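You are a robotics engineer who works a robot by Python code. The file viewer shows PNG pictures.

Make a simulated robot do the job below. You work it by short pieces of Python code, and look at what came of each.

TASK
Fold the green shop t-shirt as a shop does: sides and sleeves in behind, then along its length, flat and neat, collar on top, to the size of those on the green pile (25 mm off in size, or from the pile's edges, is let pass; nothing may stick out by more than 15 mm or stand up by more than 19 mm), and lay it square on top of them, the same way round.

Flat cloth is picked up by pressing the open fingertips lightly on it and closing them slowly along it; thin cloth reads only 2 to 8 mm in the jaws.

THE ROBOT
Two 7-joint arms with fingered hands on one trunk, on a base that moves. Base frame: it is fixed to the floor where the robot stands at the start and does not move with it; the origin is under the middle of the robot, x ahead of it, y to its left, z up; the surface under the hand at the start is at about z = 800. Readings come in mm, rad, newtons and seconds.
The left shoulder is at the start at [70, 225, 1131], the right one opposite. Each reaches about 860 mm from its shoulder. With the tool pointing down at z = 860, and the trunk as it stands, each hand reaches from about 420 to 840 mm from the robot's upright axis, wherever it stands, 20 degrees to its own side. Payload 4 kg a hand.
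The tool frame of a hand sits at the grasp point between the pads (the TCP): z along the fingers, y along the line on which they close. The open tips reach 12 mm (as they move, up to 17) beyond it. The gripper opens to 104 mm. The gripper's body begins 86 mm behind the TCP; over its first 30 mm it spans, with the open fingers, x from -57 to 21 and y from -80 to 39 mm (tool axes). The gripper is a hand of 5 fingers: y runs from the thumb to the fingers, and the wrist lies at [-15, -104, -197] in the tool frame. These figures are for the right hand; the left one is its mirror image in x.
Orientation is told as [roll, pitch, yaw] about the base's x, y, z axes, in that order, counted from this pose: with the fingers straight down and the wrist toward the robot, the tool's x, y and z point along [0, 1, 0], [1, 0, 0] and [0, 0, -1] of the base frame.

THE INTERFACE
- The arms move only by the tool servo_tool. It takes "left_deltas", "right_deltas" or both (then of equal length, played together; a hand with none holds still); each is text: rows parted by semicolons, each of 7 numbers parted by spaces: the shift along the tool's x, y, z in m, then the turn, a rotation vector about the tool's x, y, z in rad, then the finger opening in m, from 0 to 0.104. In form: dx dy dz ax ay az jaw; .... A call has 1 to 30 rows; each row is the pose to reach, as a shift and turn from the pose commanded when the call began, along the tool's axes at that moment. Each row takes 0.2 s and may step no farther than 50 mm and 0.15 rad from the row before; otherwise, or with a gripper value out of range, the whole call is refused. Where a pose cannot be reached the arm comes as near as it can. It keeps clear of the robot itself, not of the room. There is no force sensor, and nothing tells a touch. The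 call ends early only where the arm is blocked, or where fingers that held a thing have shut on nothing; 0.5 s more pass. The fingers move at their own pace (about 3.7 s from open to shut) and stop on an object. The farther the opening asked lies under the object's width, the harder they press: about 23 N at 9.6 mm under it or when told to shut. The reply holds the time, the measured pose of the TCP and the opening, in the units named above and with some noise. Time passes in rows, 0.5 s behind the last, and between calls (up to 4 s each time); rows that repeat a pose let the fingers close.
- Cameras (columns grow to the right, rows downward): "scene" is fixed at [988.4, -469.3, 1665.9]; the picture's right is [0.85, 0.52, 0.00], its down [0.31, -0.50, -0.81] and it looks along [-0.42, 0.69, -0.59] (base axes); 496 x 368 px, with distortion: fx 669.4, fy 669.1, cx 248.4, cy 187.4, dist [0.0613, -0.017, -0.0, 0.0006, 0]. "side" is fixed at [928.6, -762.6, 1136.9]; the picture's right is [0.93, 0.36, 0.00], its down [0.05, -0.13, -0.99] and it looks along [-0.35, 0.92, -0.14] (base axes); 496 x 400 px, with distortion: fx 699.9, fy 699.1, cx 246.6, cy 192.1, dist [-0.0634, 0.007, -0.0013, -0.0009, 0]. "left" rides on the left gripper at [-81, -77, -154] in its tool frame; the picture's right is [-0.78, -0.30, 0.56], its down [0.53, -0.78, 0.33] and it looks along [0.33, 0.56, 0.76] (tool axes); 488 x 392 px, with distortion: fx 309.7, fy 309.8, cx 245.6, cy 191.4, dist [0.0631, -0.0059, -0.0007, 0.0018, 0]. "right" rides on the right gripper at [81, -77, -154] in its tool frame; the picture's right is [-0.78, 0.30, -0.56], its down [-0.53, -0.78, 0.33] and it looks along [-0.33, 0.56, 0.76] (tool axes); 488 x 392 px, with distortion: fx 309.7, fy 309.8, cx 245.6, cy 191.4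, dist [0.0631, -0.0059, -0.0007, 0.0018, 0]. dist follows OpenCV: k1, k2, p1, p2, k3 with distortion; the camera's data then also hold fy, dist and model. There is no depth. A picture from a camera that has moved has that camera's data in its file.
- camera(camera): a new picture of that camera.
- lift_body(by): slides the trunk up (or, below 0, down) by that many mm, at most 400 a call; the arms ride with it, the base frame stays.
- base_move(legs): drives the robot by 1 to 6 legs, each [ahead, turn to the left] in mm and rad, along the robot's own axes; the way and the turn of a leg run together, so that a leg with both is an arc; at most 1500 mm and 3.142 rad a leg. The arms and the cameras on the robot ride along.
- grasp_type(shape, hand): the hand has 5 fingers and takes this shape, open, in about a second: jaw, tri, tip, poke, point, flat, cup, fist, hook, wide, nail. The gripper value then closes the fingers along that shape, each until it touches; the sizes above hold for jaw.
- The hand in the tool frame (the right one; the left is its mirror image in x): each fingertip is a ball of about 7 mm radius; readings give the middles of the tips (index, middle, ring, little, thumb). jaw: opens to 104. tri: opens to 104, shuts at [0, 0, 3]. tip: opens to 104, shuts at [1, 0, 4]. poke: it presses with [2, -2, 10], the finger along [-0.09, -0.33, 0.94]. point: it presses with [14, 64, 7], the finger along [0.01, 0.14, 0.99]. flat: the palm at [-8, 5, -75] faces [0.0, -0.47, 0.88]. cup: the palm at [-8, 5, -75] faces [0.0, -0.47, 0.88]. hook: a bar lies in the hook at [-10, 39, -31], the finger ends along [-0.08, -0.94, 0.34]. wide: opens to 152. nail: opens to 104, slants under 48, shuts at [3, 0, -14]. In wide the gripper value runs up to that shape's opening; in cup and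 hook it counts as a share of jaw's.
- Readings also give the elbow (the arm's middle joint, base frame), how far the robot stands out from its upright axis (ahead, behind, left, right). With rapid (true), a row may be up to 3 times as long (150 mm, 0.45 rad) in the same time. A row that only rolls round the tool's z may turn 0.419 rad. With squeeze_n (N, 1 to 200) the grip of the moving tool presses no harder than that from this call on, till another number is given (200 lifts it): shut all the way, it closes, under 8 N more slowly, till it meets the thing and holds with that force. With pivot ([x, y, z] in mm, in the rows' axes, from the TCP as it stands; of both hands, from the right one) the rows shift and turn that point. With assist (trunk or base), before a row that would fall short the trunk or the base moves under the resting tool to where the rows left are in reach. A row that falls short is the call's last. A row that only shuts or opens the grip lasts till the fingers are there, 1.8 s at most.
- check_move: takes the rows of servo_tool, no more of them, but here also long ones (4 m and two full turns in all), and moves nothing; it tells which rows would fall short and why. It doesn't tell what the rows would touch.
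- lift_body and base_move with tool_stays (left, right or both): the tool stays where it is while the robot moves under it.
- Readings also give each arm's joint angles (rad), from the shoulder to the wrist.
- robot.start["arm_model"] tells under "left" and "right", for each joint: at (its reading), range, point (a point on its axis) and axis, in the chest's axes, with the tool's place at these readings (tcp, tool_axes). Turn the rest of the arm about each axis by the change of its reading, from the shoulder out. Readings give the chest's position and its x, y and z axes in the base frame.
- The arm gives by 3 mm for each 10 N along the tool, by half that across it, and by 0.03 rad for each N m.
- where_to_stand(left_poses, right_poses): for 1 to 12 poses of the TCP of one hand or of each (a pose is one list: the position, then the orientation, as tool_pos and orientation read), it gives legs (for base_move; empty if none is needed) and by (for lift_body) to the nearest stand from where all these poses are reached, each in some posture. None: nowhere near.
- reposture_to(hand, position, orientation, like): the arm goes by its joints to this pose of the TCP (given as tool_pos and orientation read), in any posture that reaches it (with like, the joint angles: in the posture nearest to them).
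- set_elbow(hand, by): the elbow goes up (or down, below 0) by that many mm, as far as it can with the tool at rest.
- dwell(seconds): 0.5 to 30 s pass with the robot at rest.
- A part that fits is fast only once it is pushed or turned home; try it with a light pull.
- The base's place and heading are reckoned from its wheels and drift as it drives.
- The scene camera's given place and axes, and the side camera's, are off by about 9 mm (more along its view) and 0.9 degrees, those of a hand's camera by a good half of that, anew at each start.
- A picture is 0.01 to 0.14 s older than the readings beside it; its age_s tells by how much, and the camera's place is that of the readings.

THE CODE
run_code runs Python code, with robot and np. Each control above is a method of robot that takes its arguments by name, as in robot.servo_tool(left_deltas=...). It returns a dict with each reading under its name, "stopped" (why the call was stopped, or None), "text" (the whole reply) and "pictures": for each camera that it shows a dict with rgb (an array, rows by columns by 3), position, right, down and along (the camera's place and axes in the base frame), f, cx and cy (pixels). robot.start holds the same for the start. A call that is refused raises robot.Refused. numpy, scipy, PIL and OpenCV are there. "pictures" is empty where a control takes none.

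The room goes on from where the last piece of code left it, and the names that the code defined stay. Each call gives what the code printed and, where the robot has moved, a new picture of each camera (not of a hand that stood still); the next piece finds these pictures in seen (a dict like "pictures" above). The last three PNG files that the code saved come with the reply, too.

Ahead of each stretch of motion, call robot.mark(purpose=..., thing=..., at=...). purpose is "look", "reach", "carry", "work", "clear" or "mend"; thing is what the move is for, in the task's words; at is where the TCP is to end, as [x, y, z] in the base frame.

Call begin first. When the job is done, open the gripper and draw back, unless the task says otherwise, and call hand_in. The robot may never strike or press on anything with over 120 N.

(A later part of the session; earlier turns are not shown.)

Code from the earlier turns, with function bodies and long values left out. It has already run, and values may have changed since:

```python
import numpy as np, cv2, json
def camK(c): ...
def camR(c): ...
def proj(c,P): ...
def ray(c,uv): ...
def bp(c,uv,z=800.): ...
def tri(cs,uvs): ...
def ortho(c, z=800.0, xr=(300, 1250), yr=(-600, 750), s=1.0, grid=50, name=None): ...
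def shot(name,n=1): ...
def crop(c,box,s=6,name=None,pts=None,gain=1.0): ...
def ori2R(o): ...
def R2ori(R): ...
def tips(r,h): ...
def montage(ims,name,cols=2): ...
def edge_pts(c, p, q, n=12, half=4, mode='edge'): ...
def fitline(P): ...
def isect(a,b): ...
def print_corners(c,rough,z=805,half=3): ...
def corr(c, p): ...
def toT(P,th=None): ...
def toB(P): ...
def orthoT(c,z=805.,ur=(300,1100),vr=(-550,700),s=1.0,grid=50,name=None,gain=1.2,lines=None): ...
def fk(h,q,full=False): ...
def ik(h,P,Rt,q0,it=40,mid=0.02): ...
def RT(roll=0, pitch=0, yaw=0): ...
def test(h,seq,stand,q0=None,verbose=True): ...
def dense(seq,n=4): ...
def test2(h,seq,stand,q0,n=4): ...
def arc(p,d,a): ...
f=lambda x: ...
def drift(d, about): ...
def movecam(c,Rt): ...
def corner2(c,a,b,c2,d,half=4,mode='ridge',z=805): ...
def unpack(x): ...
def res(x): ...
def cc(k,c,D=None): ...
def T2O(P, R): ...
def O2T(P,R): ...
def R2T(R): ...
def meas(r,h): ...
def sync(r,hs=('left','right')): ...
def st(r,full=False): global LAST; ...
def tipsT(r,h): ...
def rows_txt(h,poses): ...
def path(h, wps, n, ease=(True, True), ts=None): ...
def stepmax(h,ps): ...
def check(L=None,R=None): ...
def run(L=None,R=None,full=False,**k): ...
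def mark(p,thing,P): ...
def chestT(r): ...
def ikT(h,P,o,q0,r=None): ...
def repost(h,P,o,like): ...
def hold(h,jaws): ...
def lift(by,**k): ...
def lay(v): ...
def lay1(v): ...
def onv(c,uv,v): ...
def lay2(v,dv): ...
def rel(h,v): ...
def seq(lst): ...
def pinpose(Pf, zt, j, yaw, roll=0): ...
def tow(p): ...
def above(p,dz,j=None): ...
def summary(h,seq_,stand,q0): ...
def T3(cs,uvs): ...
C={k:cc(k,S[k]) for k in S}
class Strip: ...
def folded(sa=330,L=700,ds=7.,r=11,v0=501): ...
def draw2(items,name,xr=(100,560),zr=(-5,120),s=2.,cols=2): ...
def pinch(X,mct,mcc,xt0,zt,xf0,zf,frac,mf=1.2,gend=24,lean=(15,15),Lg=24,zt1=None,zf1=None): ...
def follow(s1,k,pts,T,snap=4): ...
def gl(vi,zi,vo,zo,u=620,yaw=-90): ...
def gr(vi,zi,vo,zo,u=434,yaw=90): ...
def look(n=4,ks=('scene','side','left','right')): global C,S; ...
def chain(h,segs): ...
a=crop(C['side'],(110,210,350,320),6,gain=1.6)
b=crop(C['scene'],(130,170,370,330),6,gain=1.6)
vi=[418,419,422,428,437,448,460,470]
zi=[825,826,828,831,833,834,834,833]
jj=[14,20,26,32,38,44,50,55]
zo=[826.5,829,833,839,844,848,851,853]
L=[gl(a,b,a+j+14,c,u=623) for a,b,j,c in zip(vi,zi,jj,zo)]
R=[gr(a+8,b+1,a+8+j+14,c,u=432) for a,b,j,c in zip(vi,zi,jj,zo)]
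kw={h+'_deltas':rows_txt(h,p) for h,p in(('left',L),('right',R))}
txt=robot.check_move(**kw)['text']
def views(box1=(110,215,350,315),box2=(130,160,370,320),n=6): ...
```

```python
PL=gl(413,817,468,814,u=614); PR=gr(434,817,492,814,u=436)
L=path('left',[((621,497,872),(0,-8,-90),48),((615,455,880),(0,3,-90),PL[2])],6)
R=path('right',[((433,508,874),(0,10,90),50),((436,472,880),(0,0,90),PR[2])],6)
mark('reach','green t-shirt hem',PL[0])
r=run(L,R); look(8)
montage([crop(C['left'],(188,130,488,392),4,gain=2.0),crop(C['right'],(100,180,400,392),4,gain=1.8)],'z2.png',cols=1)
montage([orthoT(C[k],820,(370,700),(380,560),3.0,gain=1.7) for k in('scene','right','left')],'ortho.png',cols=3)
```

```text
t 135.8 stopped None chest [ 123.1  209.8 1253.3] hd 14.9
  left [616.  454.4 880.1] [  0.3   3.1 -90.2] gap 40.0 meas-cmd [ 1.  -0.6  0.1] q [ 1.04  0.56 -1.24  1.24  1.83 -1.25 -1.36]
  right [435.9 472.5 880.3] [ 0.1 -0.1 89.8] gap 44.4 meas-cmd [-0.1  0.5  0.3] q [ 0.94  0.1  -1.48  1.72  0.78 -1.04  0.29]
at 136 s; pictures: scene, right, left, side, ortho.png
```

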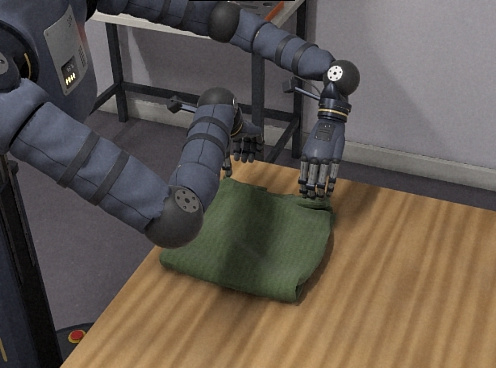

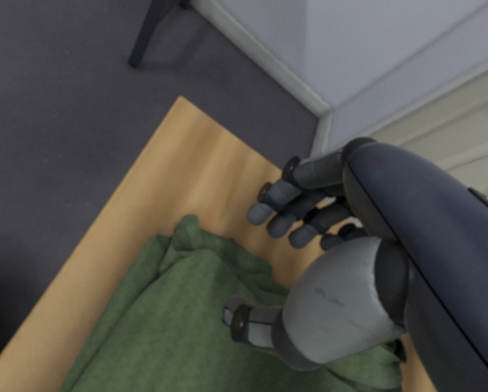

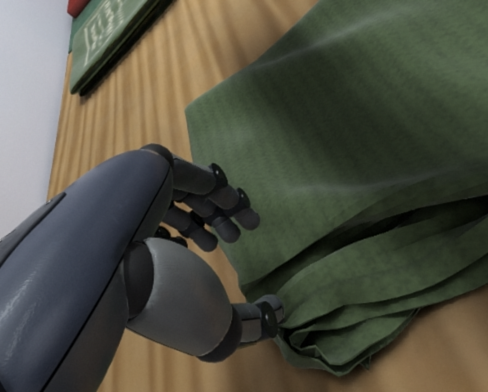

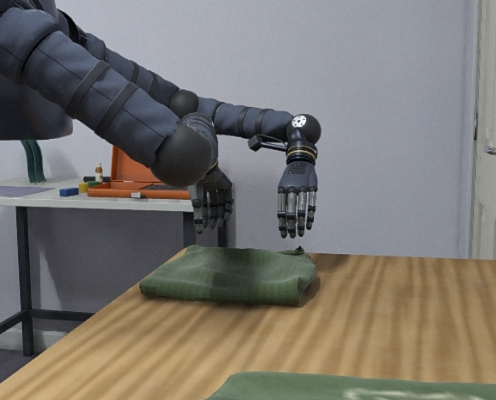

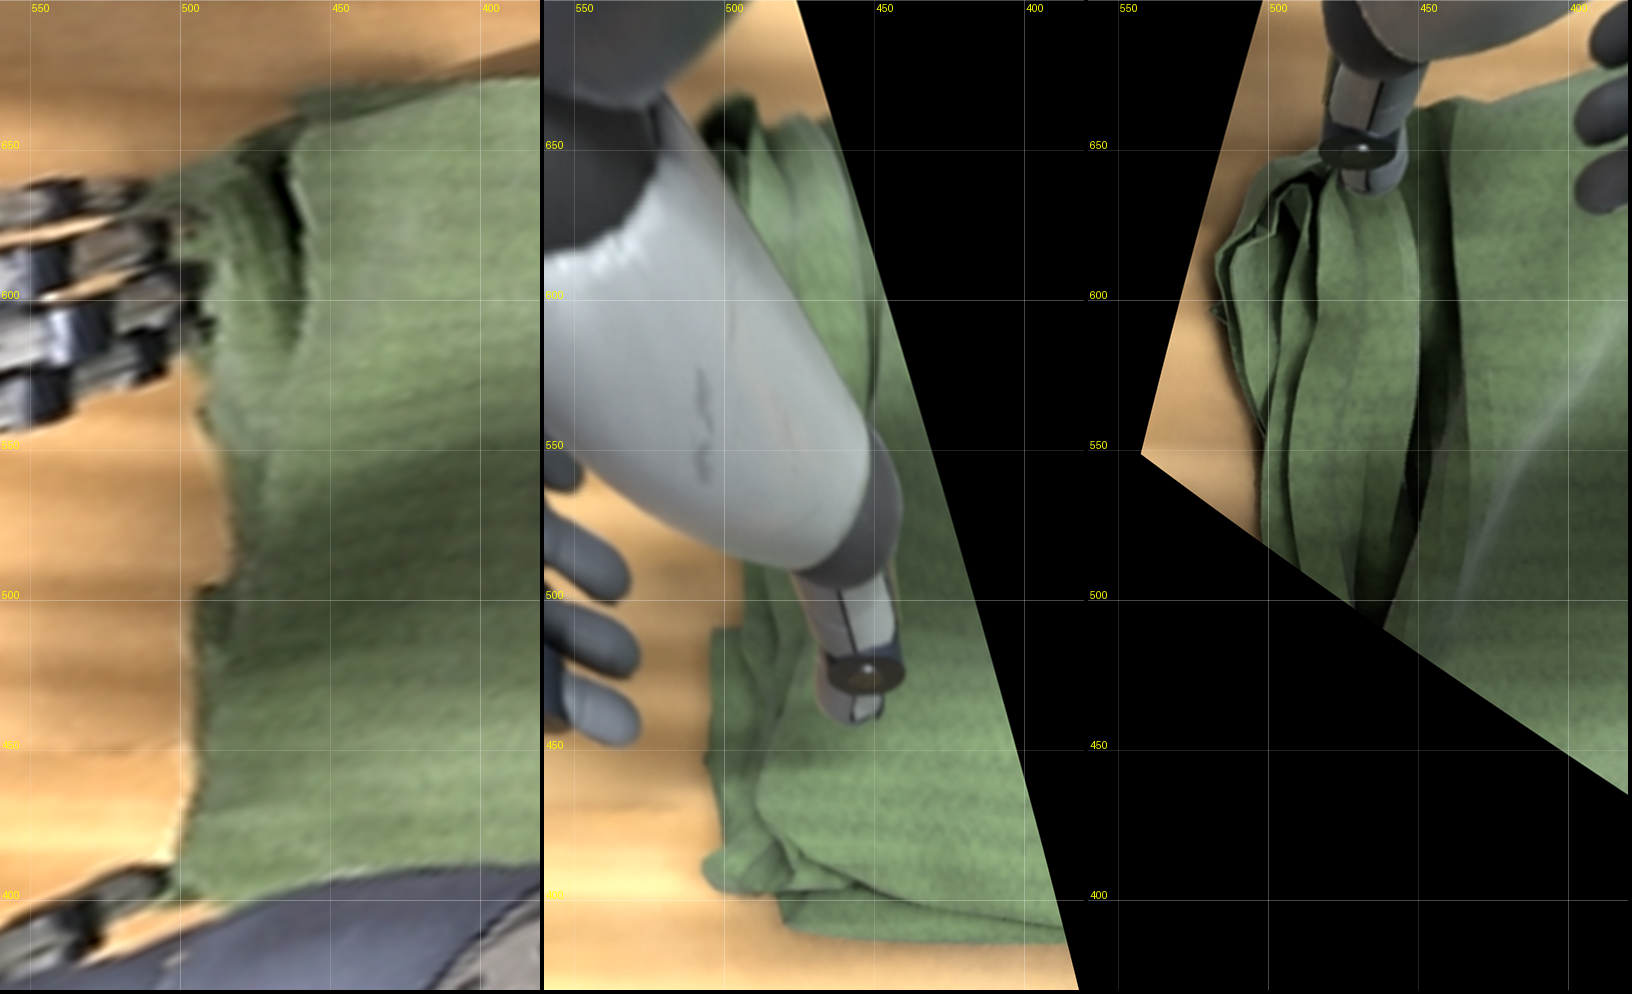

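```python
look(10,('right','left','scene','side'))
montage([crop(C['right'],(140,195,300,310),8,gain=2.0)],'z2.png',cols=1)
montage([crop(C['left'],(228,180,488,385),5,gain=2.2)],'z3.png',cols=1)
a=crop(C['side'],(170,235,330,275),9,gain=1.7); b=crop(C['scene'],(200,168,350,228),9,gain=1.7)
montage([a,b],'z1.png',cols=1)
```

```text
at 136 s; pictures: z2.png, z3.png, z1.png
```

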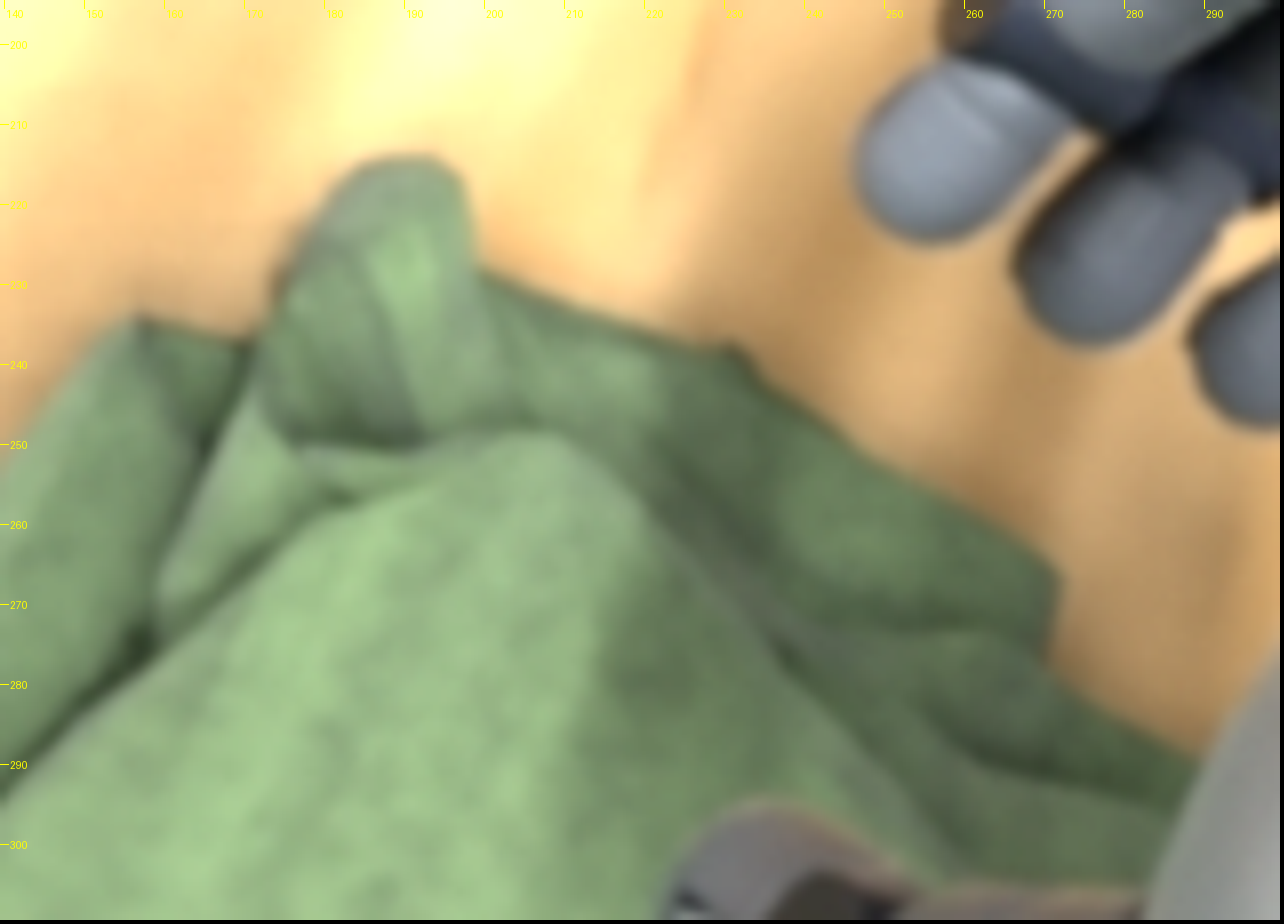

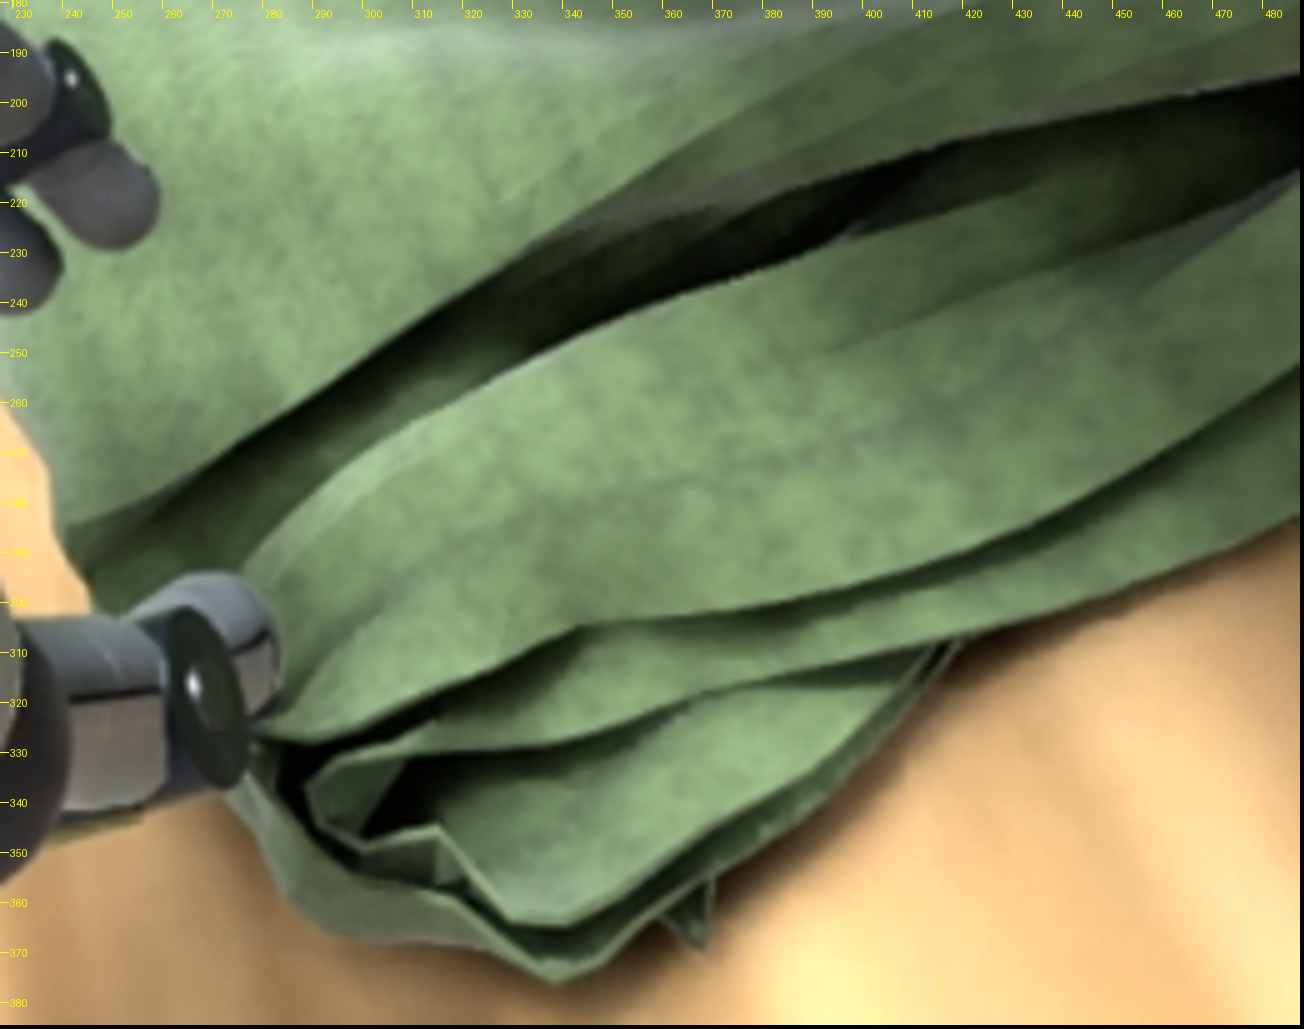

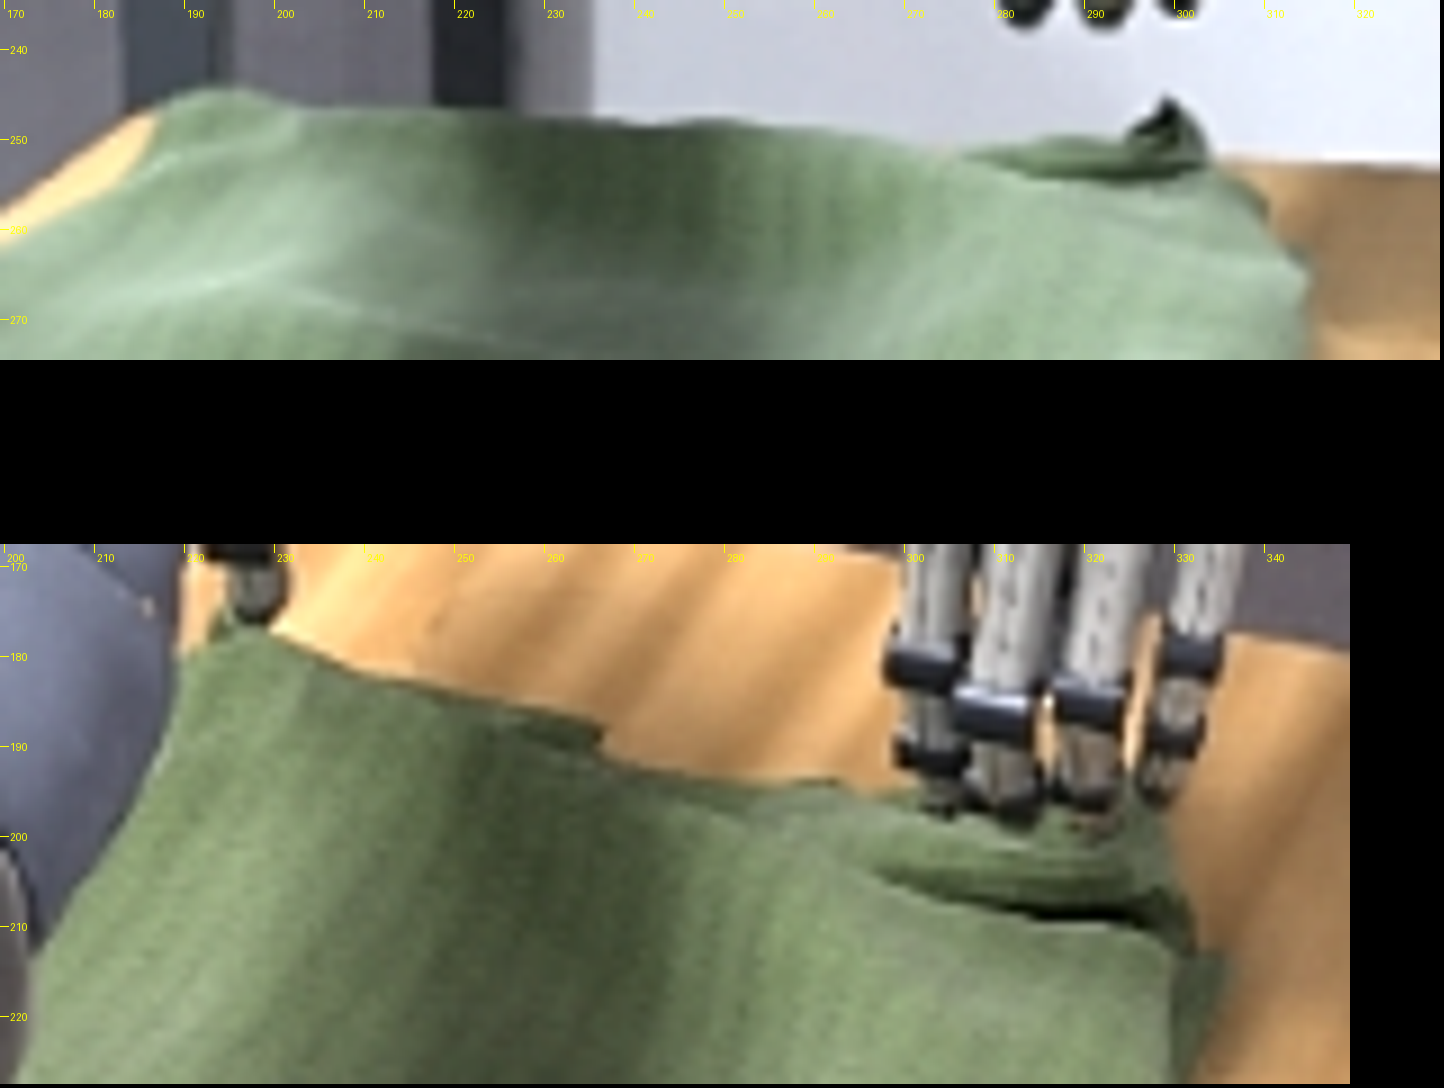

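```python
def thumbpin(Pt,zf,j,yaw,roll=0):
    D=np.sqrt((j+15)**2-(zf-Pt[2])**2); a=np.radians(yaw)
    return pinpose((Pt[0]+D*np.cos(a),Pt[1]+D*np.sin(a),zf),Pt[2],j,yaw,roll)
js=np.r_[41,np.linspace(46,104,12)]
zs=np.interp(js,[41,60,75,104],[814,813,811.3,811])
SL=[pinpose((606,413,816),z,j,-98) for j,z in zip(js,zs)]
SR=[thumbpin((441,434,815.8),z,j,98) for j,z in zip(js,zs-.3)]
AL=path('left',[above(SL[0],30),above(SL[0],0)],7); AR=path('right',[above(SR[0],32),above(SR[0],0)],7)
for p in (SL[0],SL[-1],SR[0],SR[-1]): print(p[0].round(1),R2T(p[1]).round(1),p[2])
L=AL+SL[1:]; R=AR+SR[1:]
kw={h+'_deltas':rows_txt(h,p) for h,p in(('left',L),('right',R))}
txt=robot.check_move(**kw)['text']; print(txt[:60],stepmax('left',L),stepmax('right',R))
if txt.startswith('every row'):
    mark('work','green t-shirt hem',SL[-1][0])
    r=run(L,R); views()
    for h in('left','right'): print(tipsT(r,h).round(1))
```

```text
[609.9 440.4 818.5] [  0.    3.5 -98. ] 41.0
[614.2 471.6 817. ] [  0.    3.1 -98. ] 104.0
[437.  462.2 818.2] [ 0.  -0.7 98. ] 41.0
[432.6 493.5 816.7] [ 0.  -1.8 98. ] 104.0
every row is in reach
left fingertips at the last pose, as n (np.float64(15.125715714863741), np.float64(0.047387105974864965)) (np.float64(14.766482238054875), np.float64(0.048603135633575316))
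t 140.1 stopped None chest [ 122.9  209.4 1252.6] hd 14.9
  left [614.5 471.1 817.7] [  0.1   3.3 -98.1] gap 96.9 meas-cmd [ 0.3 -0.4  0.7] q [ 1.    0.46 -1.25  0.98  1.85 -1.32 -1.66]
  right [431.4 493.4 817.5] [ 0.3 -1.7 97.8] gap 95.8 meas-cmd [-1.2 -0.   0.8] q [ 0.91  0.01 -1.56  1.47  0.89 -0.89  0.04]
[[600.4 415.8 817.9]
 [615.9 408.3 817.9]
 [632.6 407.5 822.1]
 [648.8 412.2 837.5]
 [622.1 531.9 813.7]]
[[417.  551.4 812.6]
 [433.7 553.1 811.4]
 [450.7 556.3 815.7]
 [466.5 555.8 833.9]
 [439.9 433.6 817.3]]
at 146 s; pictures: scene, right, left, side, z1.png, z2.png
```

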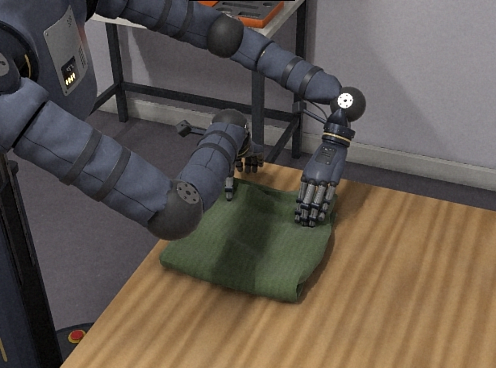

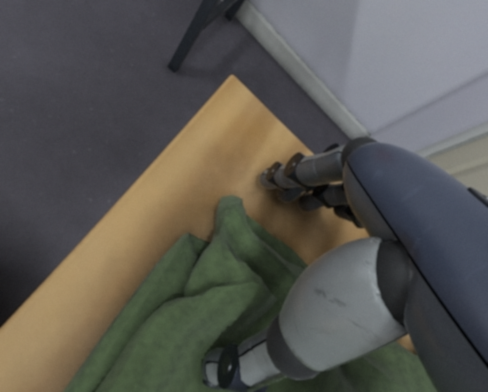

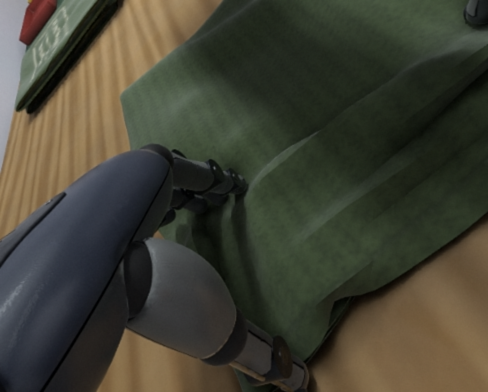

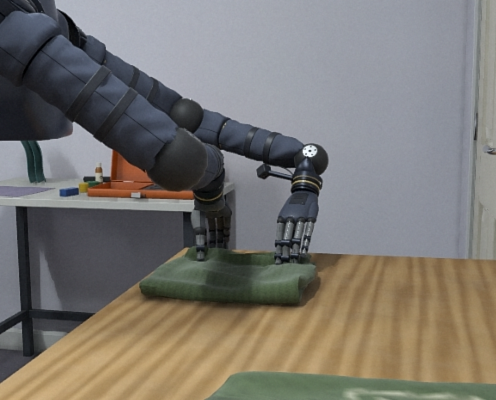

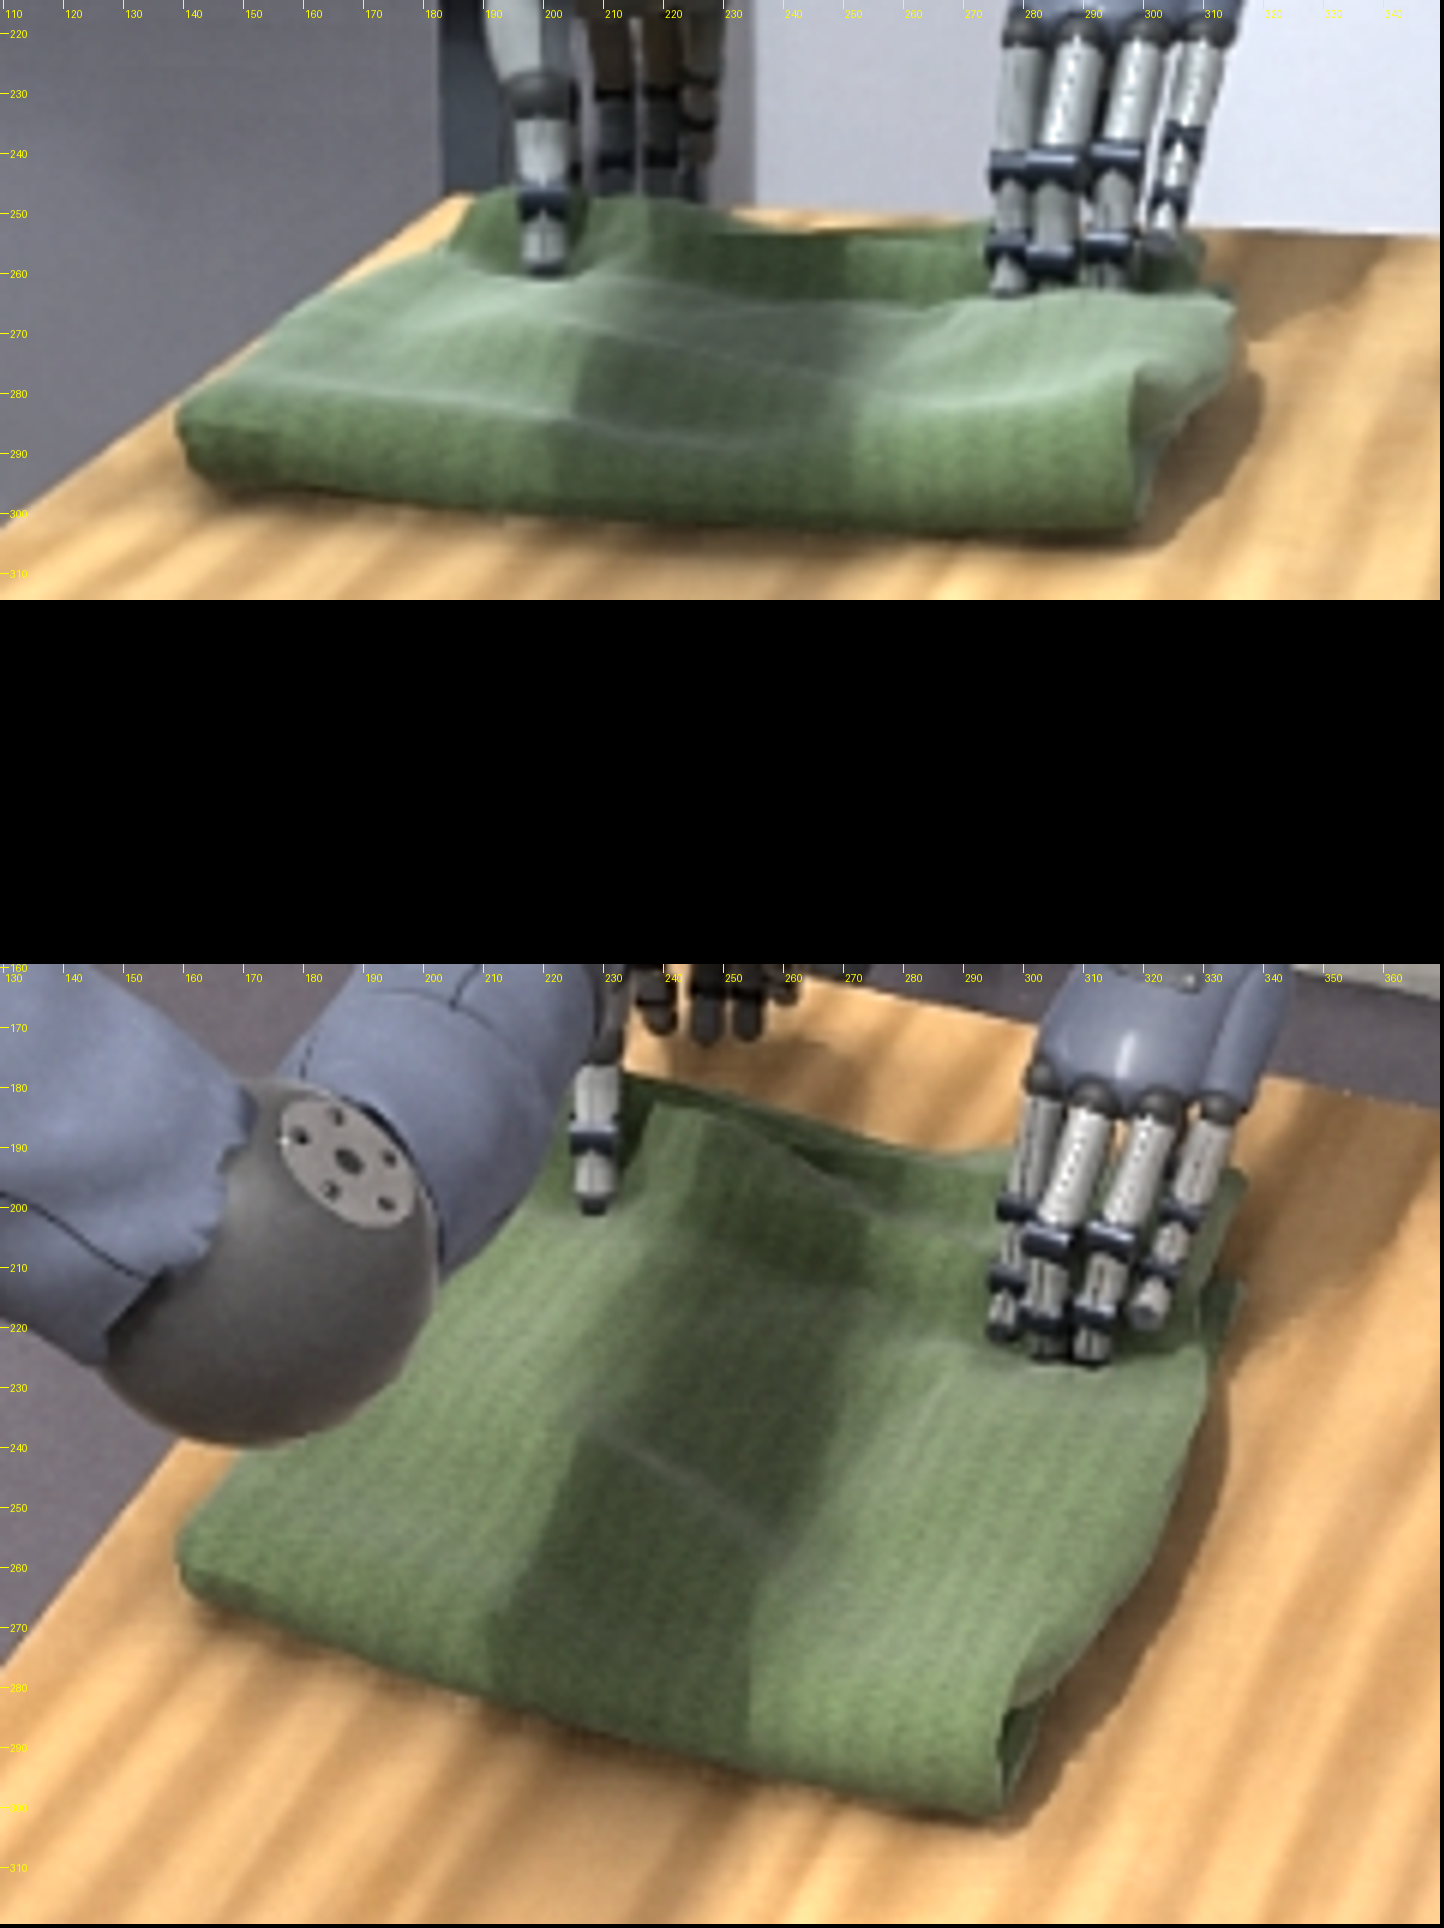

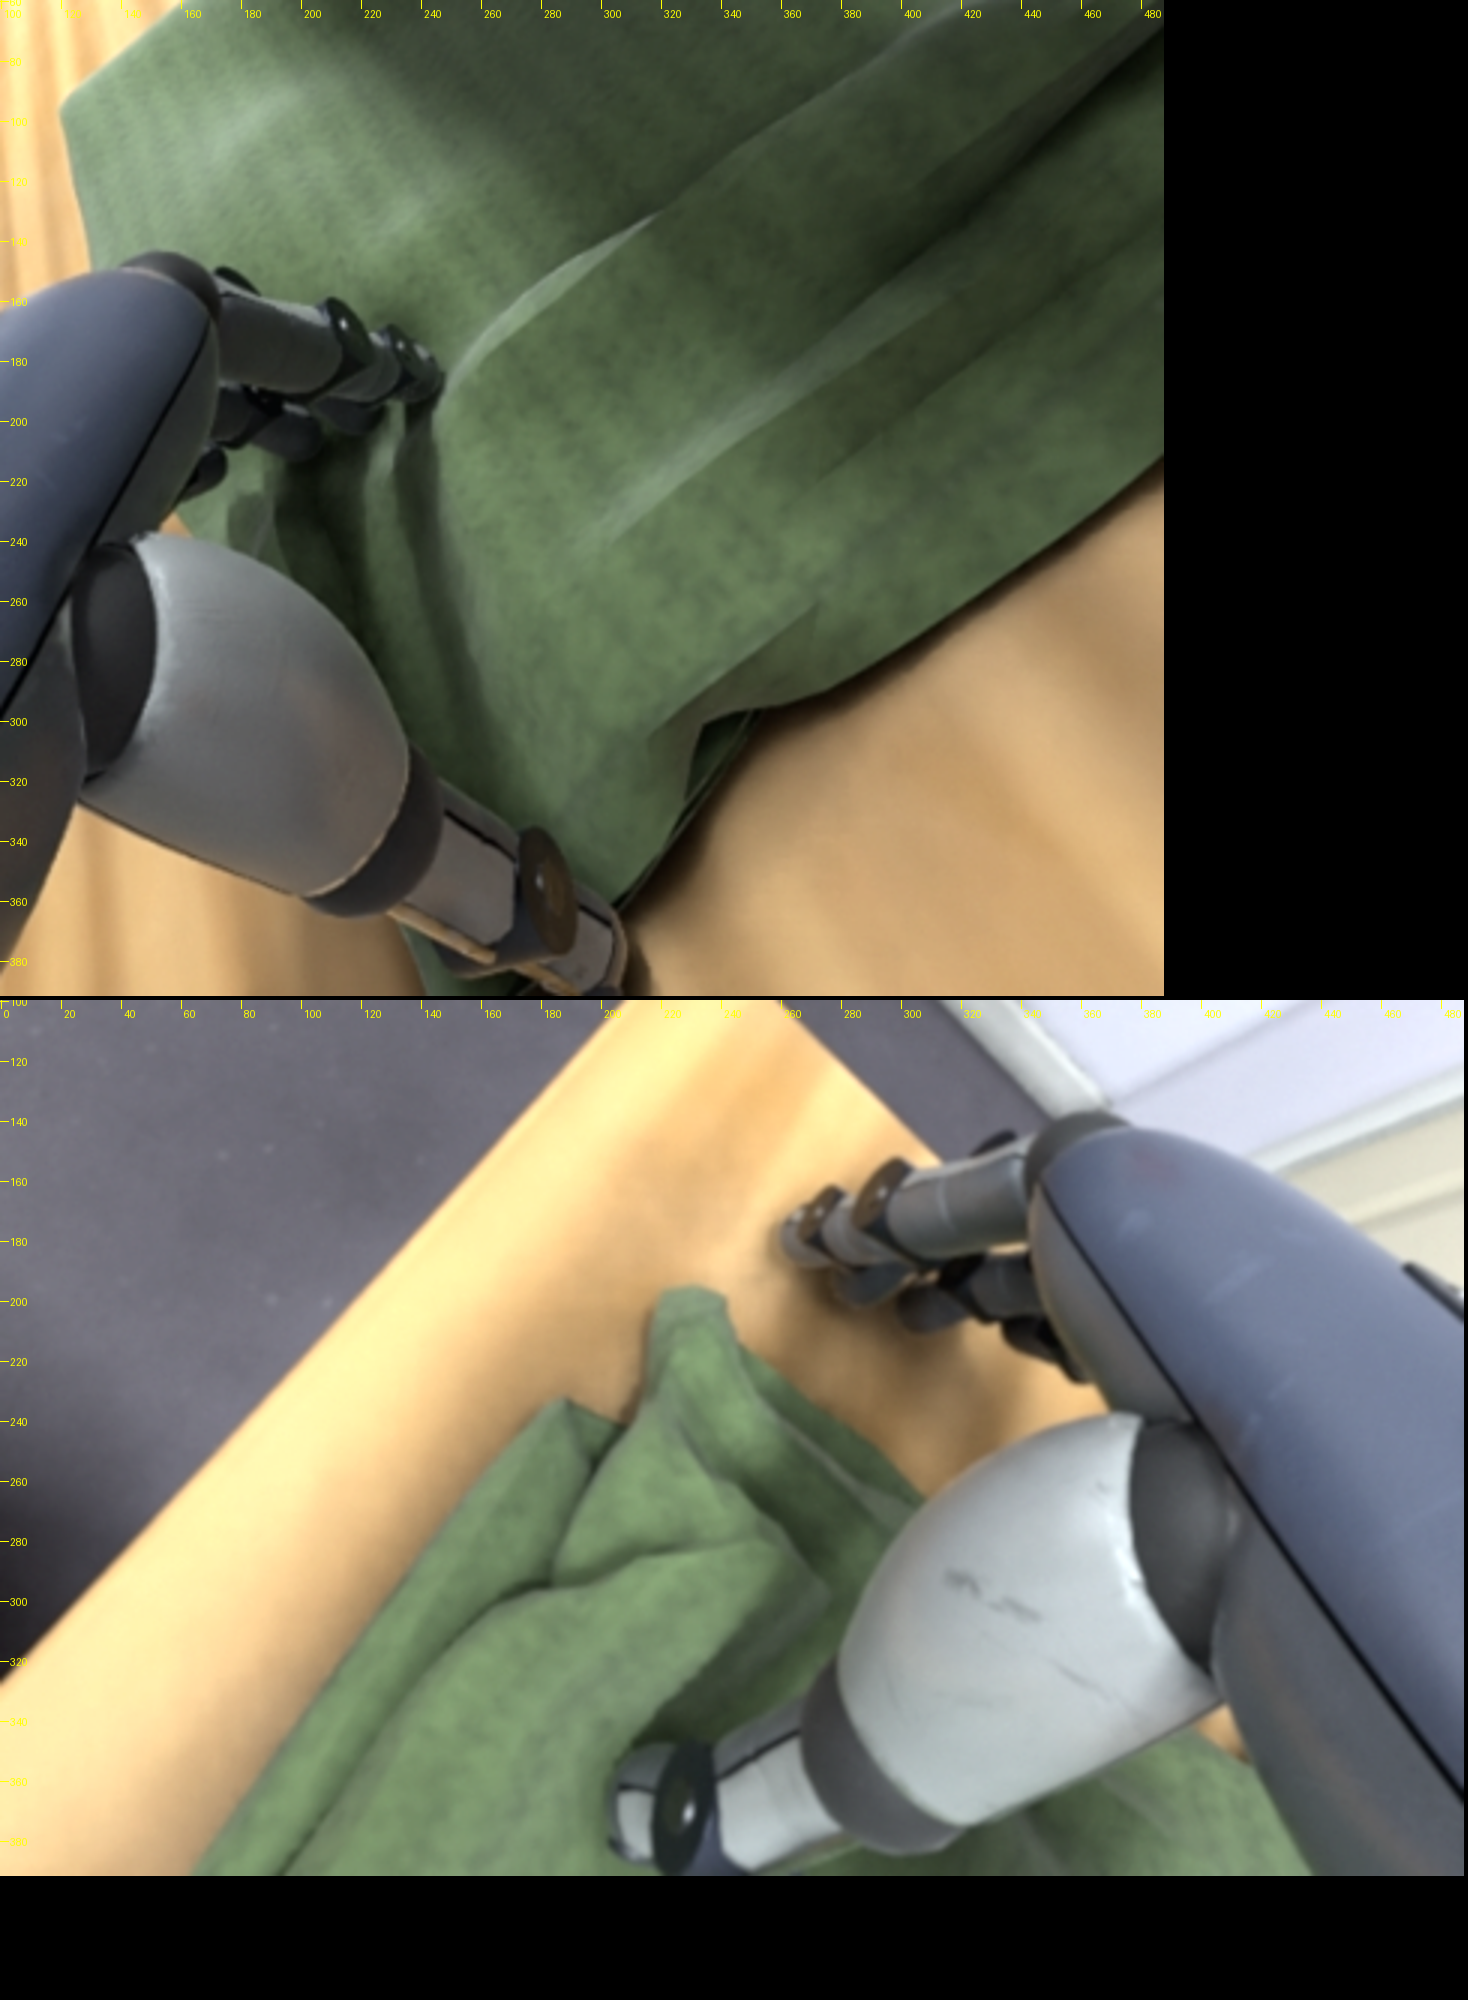

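```python
montage([orthoT(C[k],812,(370,700),(380,580),3.0,gain=1.7) for k in('scene','right','left')],'ortho.png',cols=3)
montage([crop(C['right'],(150,170,350,340),6,gain=2.0)],'z2.png',cols=1)
T3(['scene','side'],[(238,182.5),(208,247.5)])
```

```text
[446.3 472.2 834.2] [[0.1, 0.0], [-0.1, -0.0]]
at 146 s; pictures: ortho.png, z2.png
```

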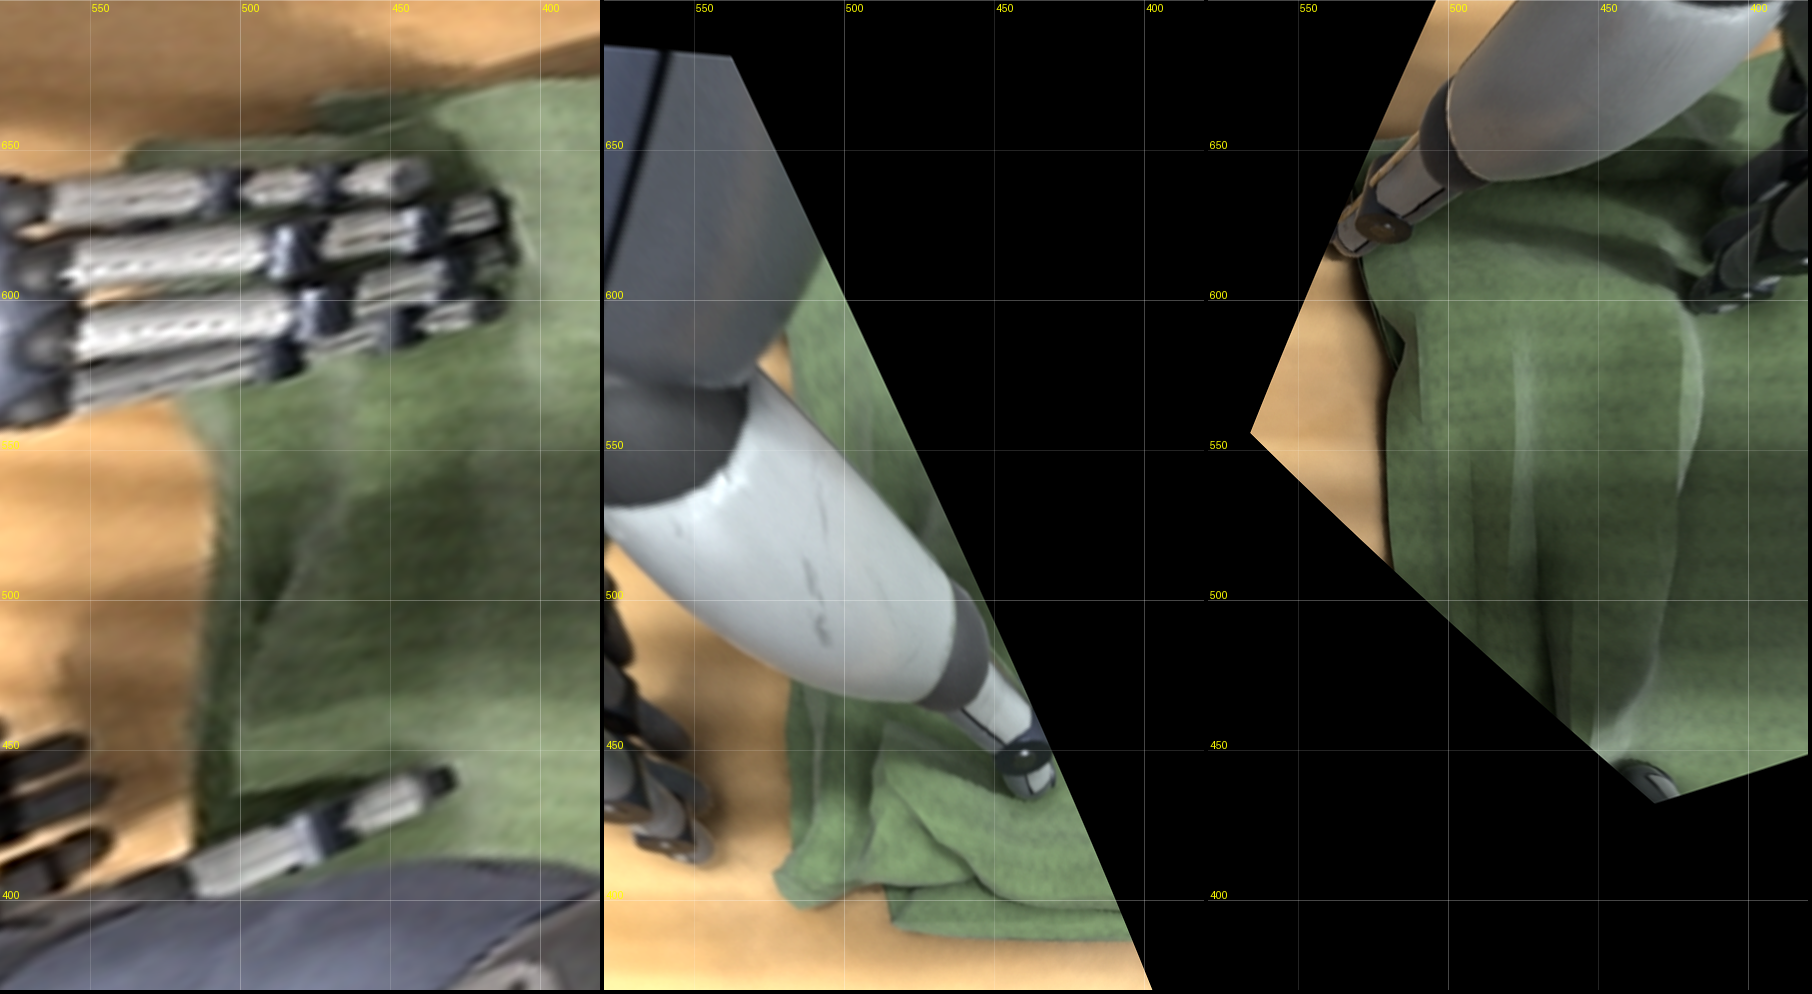

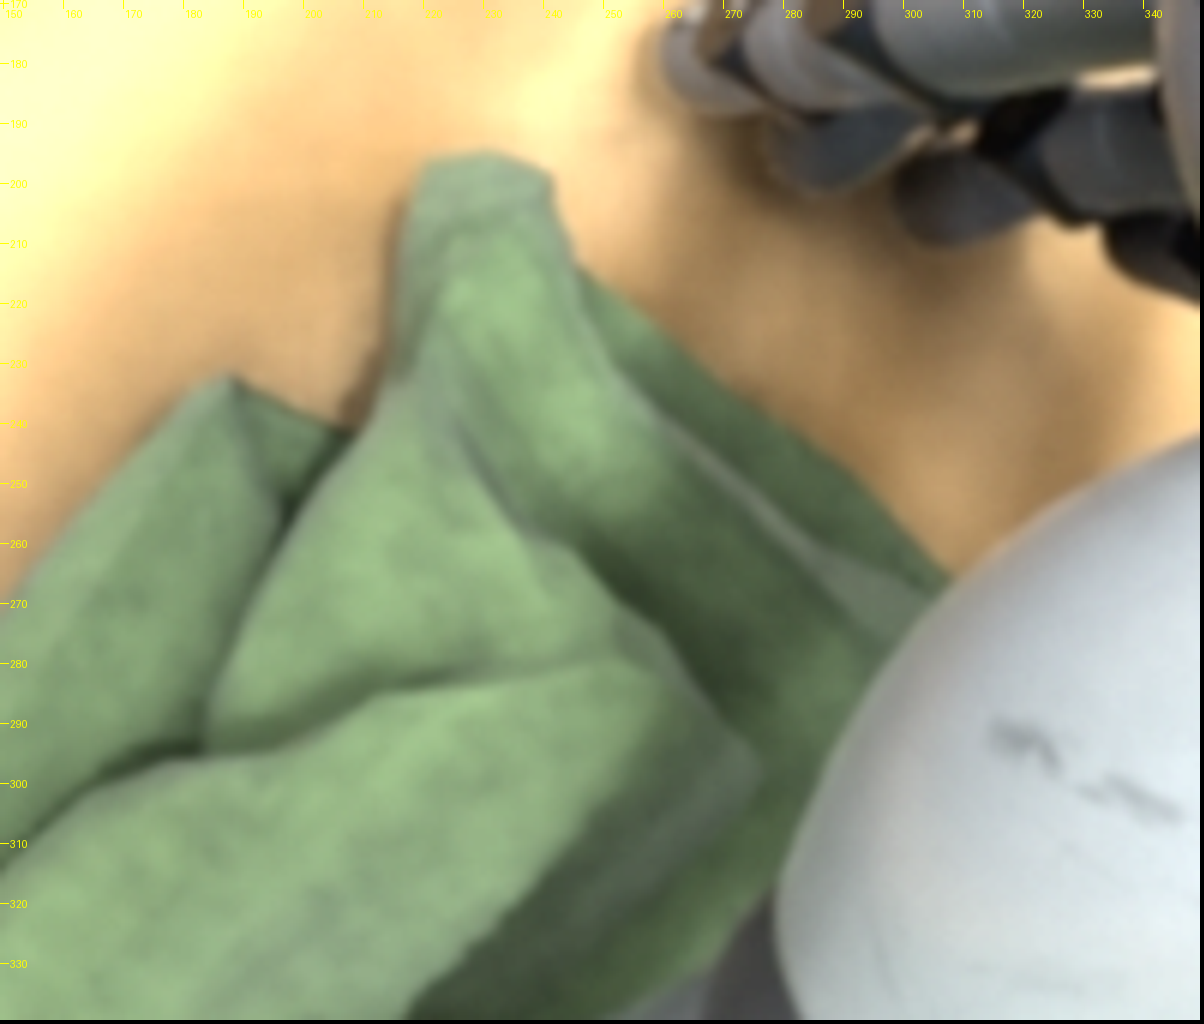

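```python
Pt=(441,434,815.8)
hop=[(104,820),(98,829),(92,835),(86,837),(80,837),(74,837),(68,836),(62,834),(56,830),(52,823),(50,815),(50,810.5)]
sw=[(55,810),(60,809.6),(65,809.3),(70,809.3),(75,809.3),(80,809.3),(85,809.3),(90,809.3),(95,809.5)]
R=[thumbpin(Pt,z,j,98) for j,z in hop+sw]
txt=robot.check_move(right_deltas=rows_txt('right',R))['text']; print(txt[:60],stepmax('right',R))
if txt.startswith('every row'):
    mark('work','green t-shirt hem',R[-1][0])
    r=run(None,R); views()
    for h in('left','right'): print(tipsT(r,h).round(1))
    montage([orthoT(C[k],812,(370,700),(380,580),3.0,gain=1.7) for k in('scene','right','left')],'ortho.png',cols=3)
```

```text
every row is in reach
right fingertips at the last pose, as  (np.float64(5.761393450530437), np.float64(0.12129947232568417))
t 153.2 stopped None chest [ 122.7  209.2 1252.6] hd 14.9
  left [614.5 471.1 817.9] [  0.1   3.3 -98.1] gap 102.9 meas-cmd [ 0.3 -0.4  0.9] q [ 1.    0.46 -1.25  0.98  1.85 -1.32 -1.66]
  right [432.9 489.  818.1] [-0.  -2.1 97.8] gap 97.3 meas-cmd [-0.3  0.   2. ] q [ 0.9   0.02 -1.56  1.48  0.89 -0.91  0.03]
[[600.4 415.8 818.1]
 [616.6 410.9 817. ]
 [632.8 408.8 821.2]
 [649.1 411.4 838.7]
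 [623.  530.  811.2]]
[[419.7 538.9 810.4]
 [436.2 547.2 812.3]
 [453.3 544.3 816.8]
 [468.6 546.4 832.1]
 [439.9 434.8 816.8]]
at 154 s; pictures: scene, right, side, z1.png, z2.png, ortho.png
```

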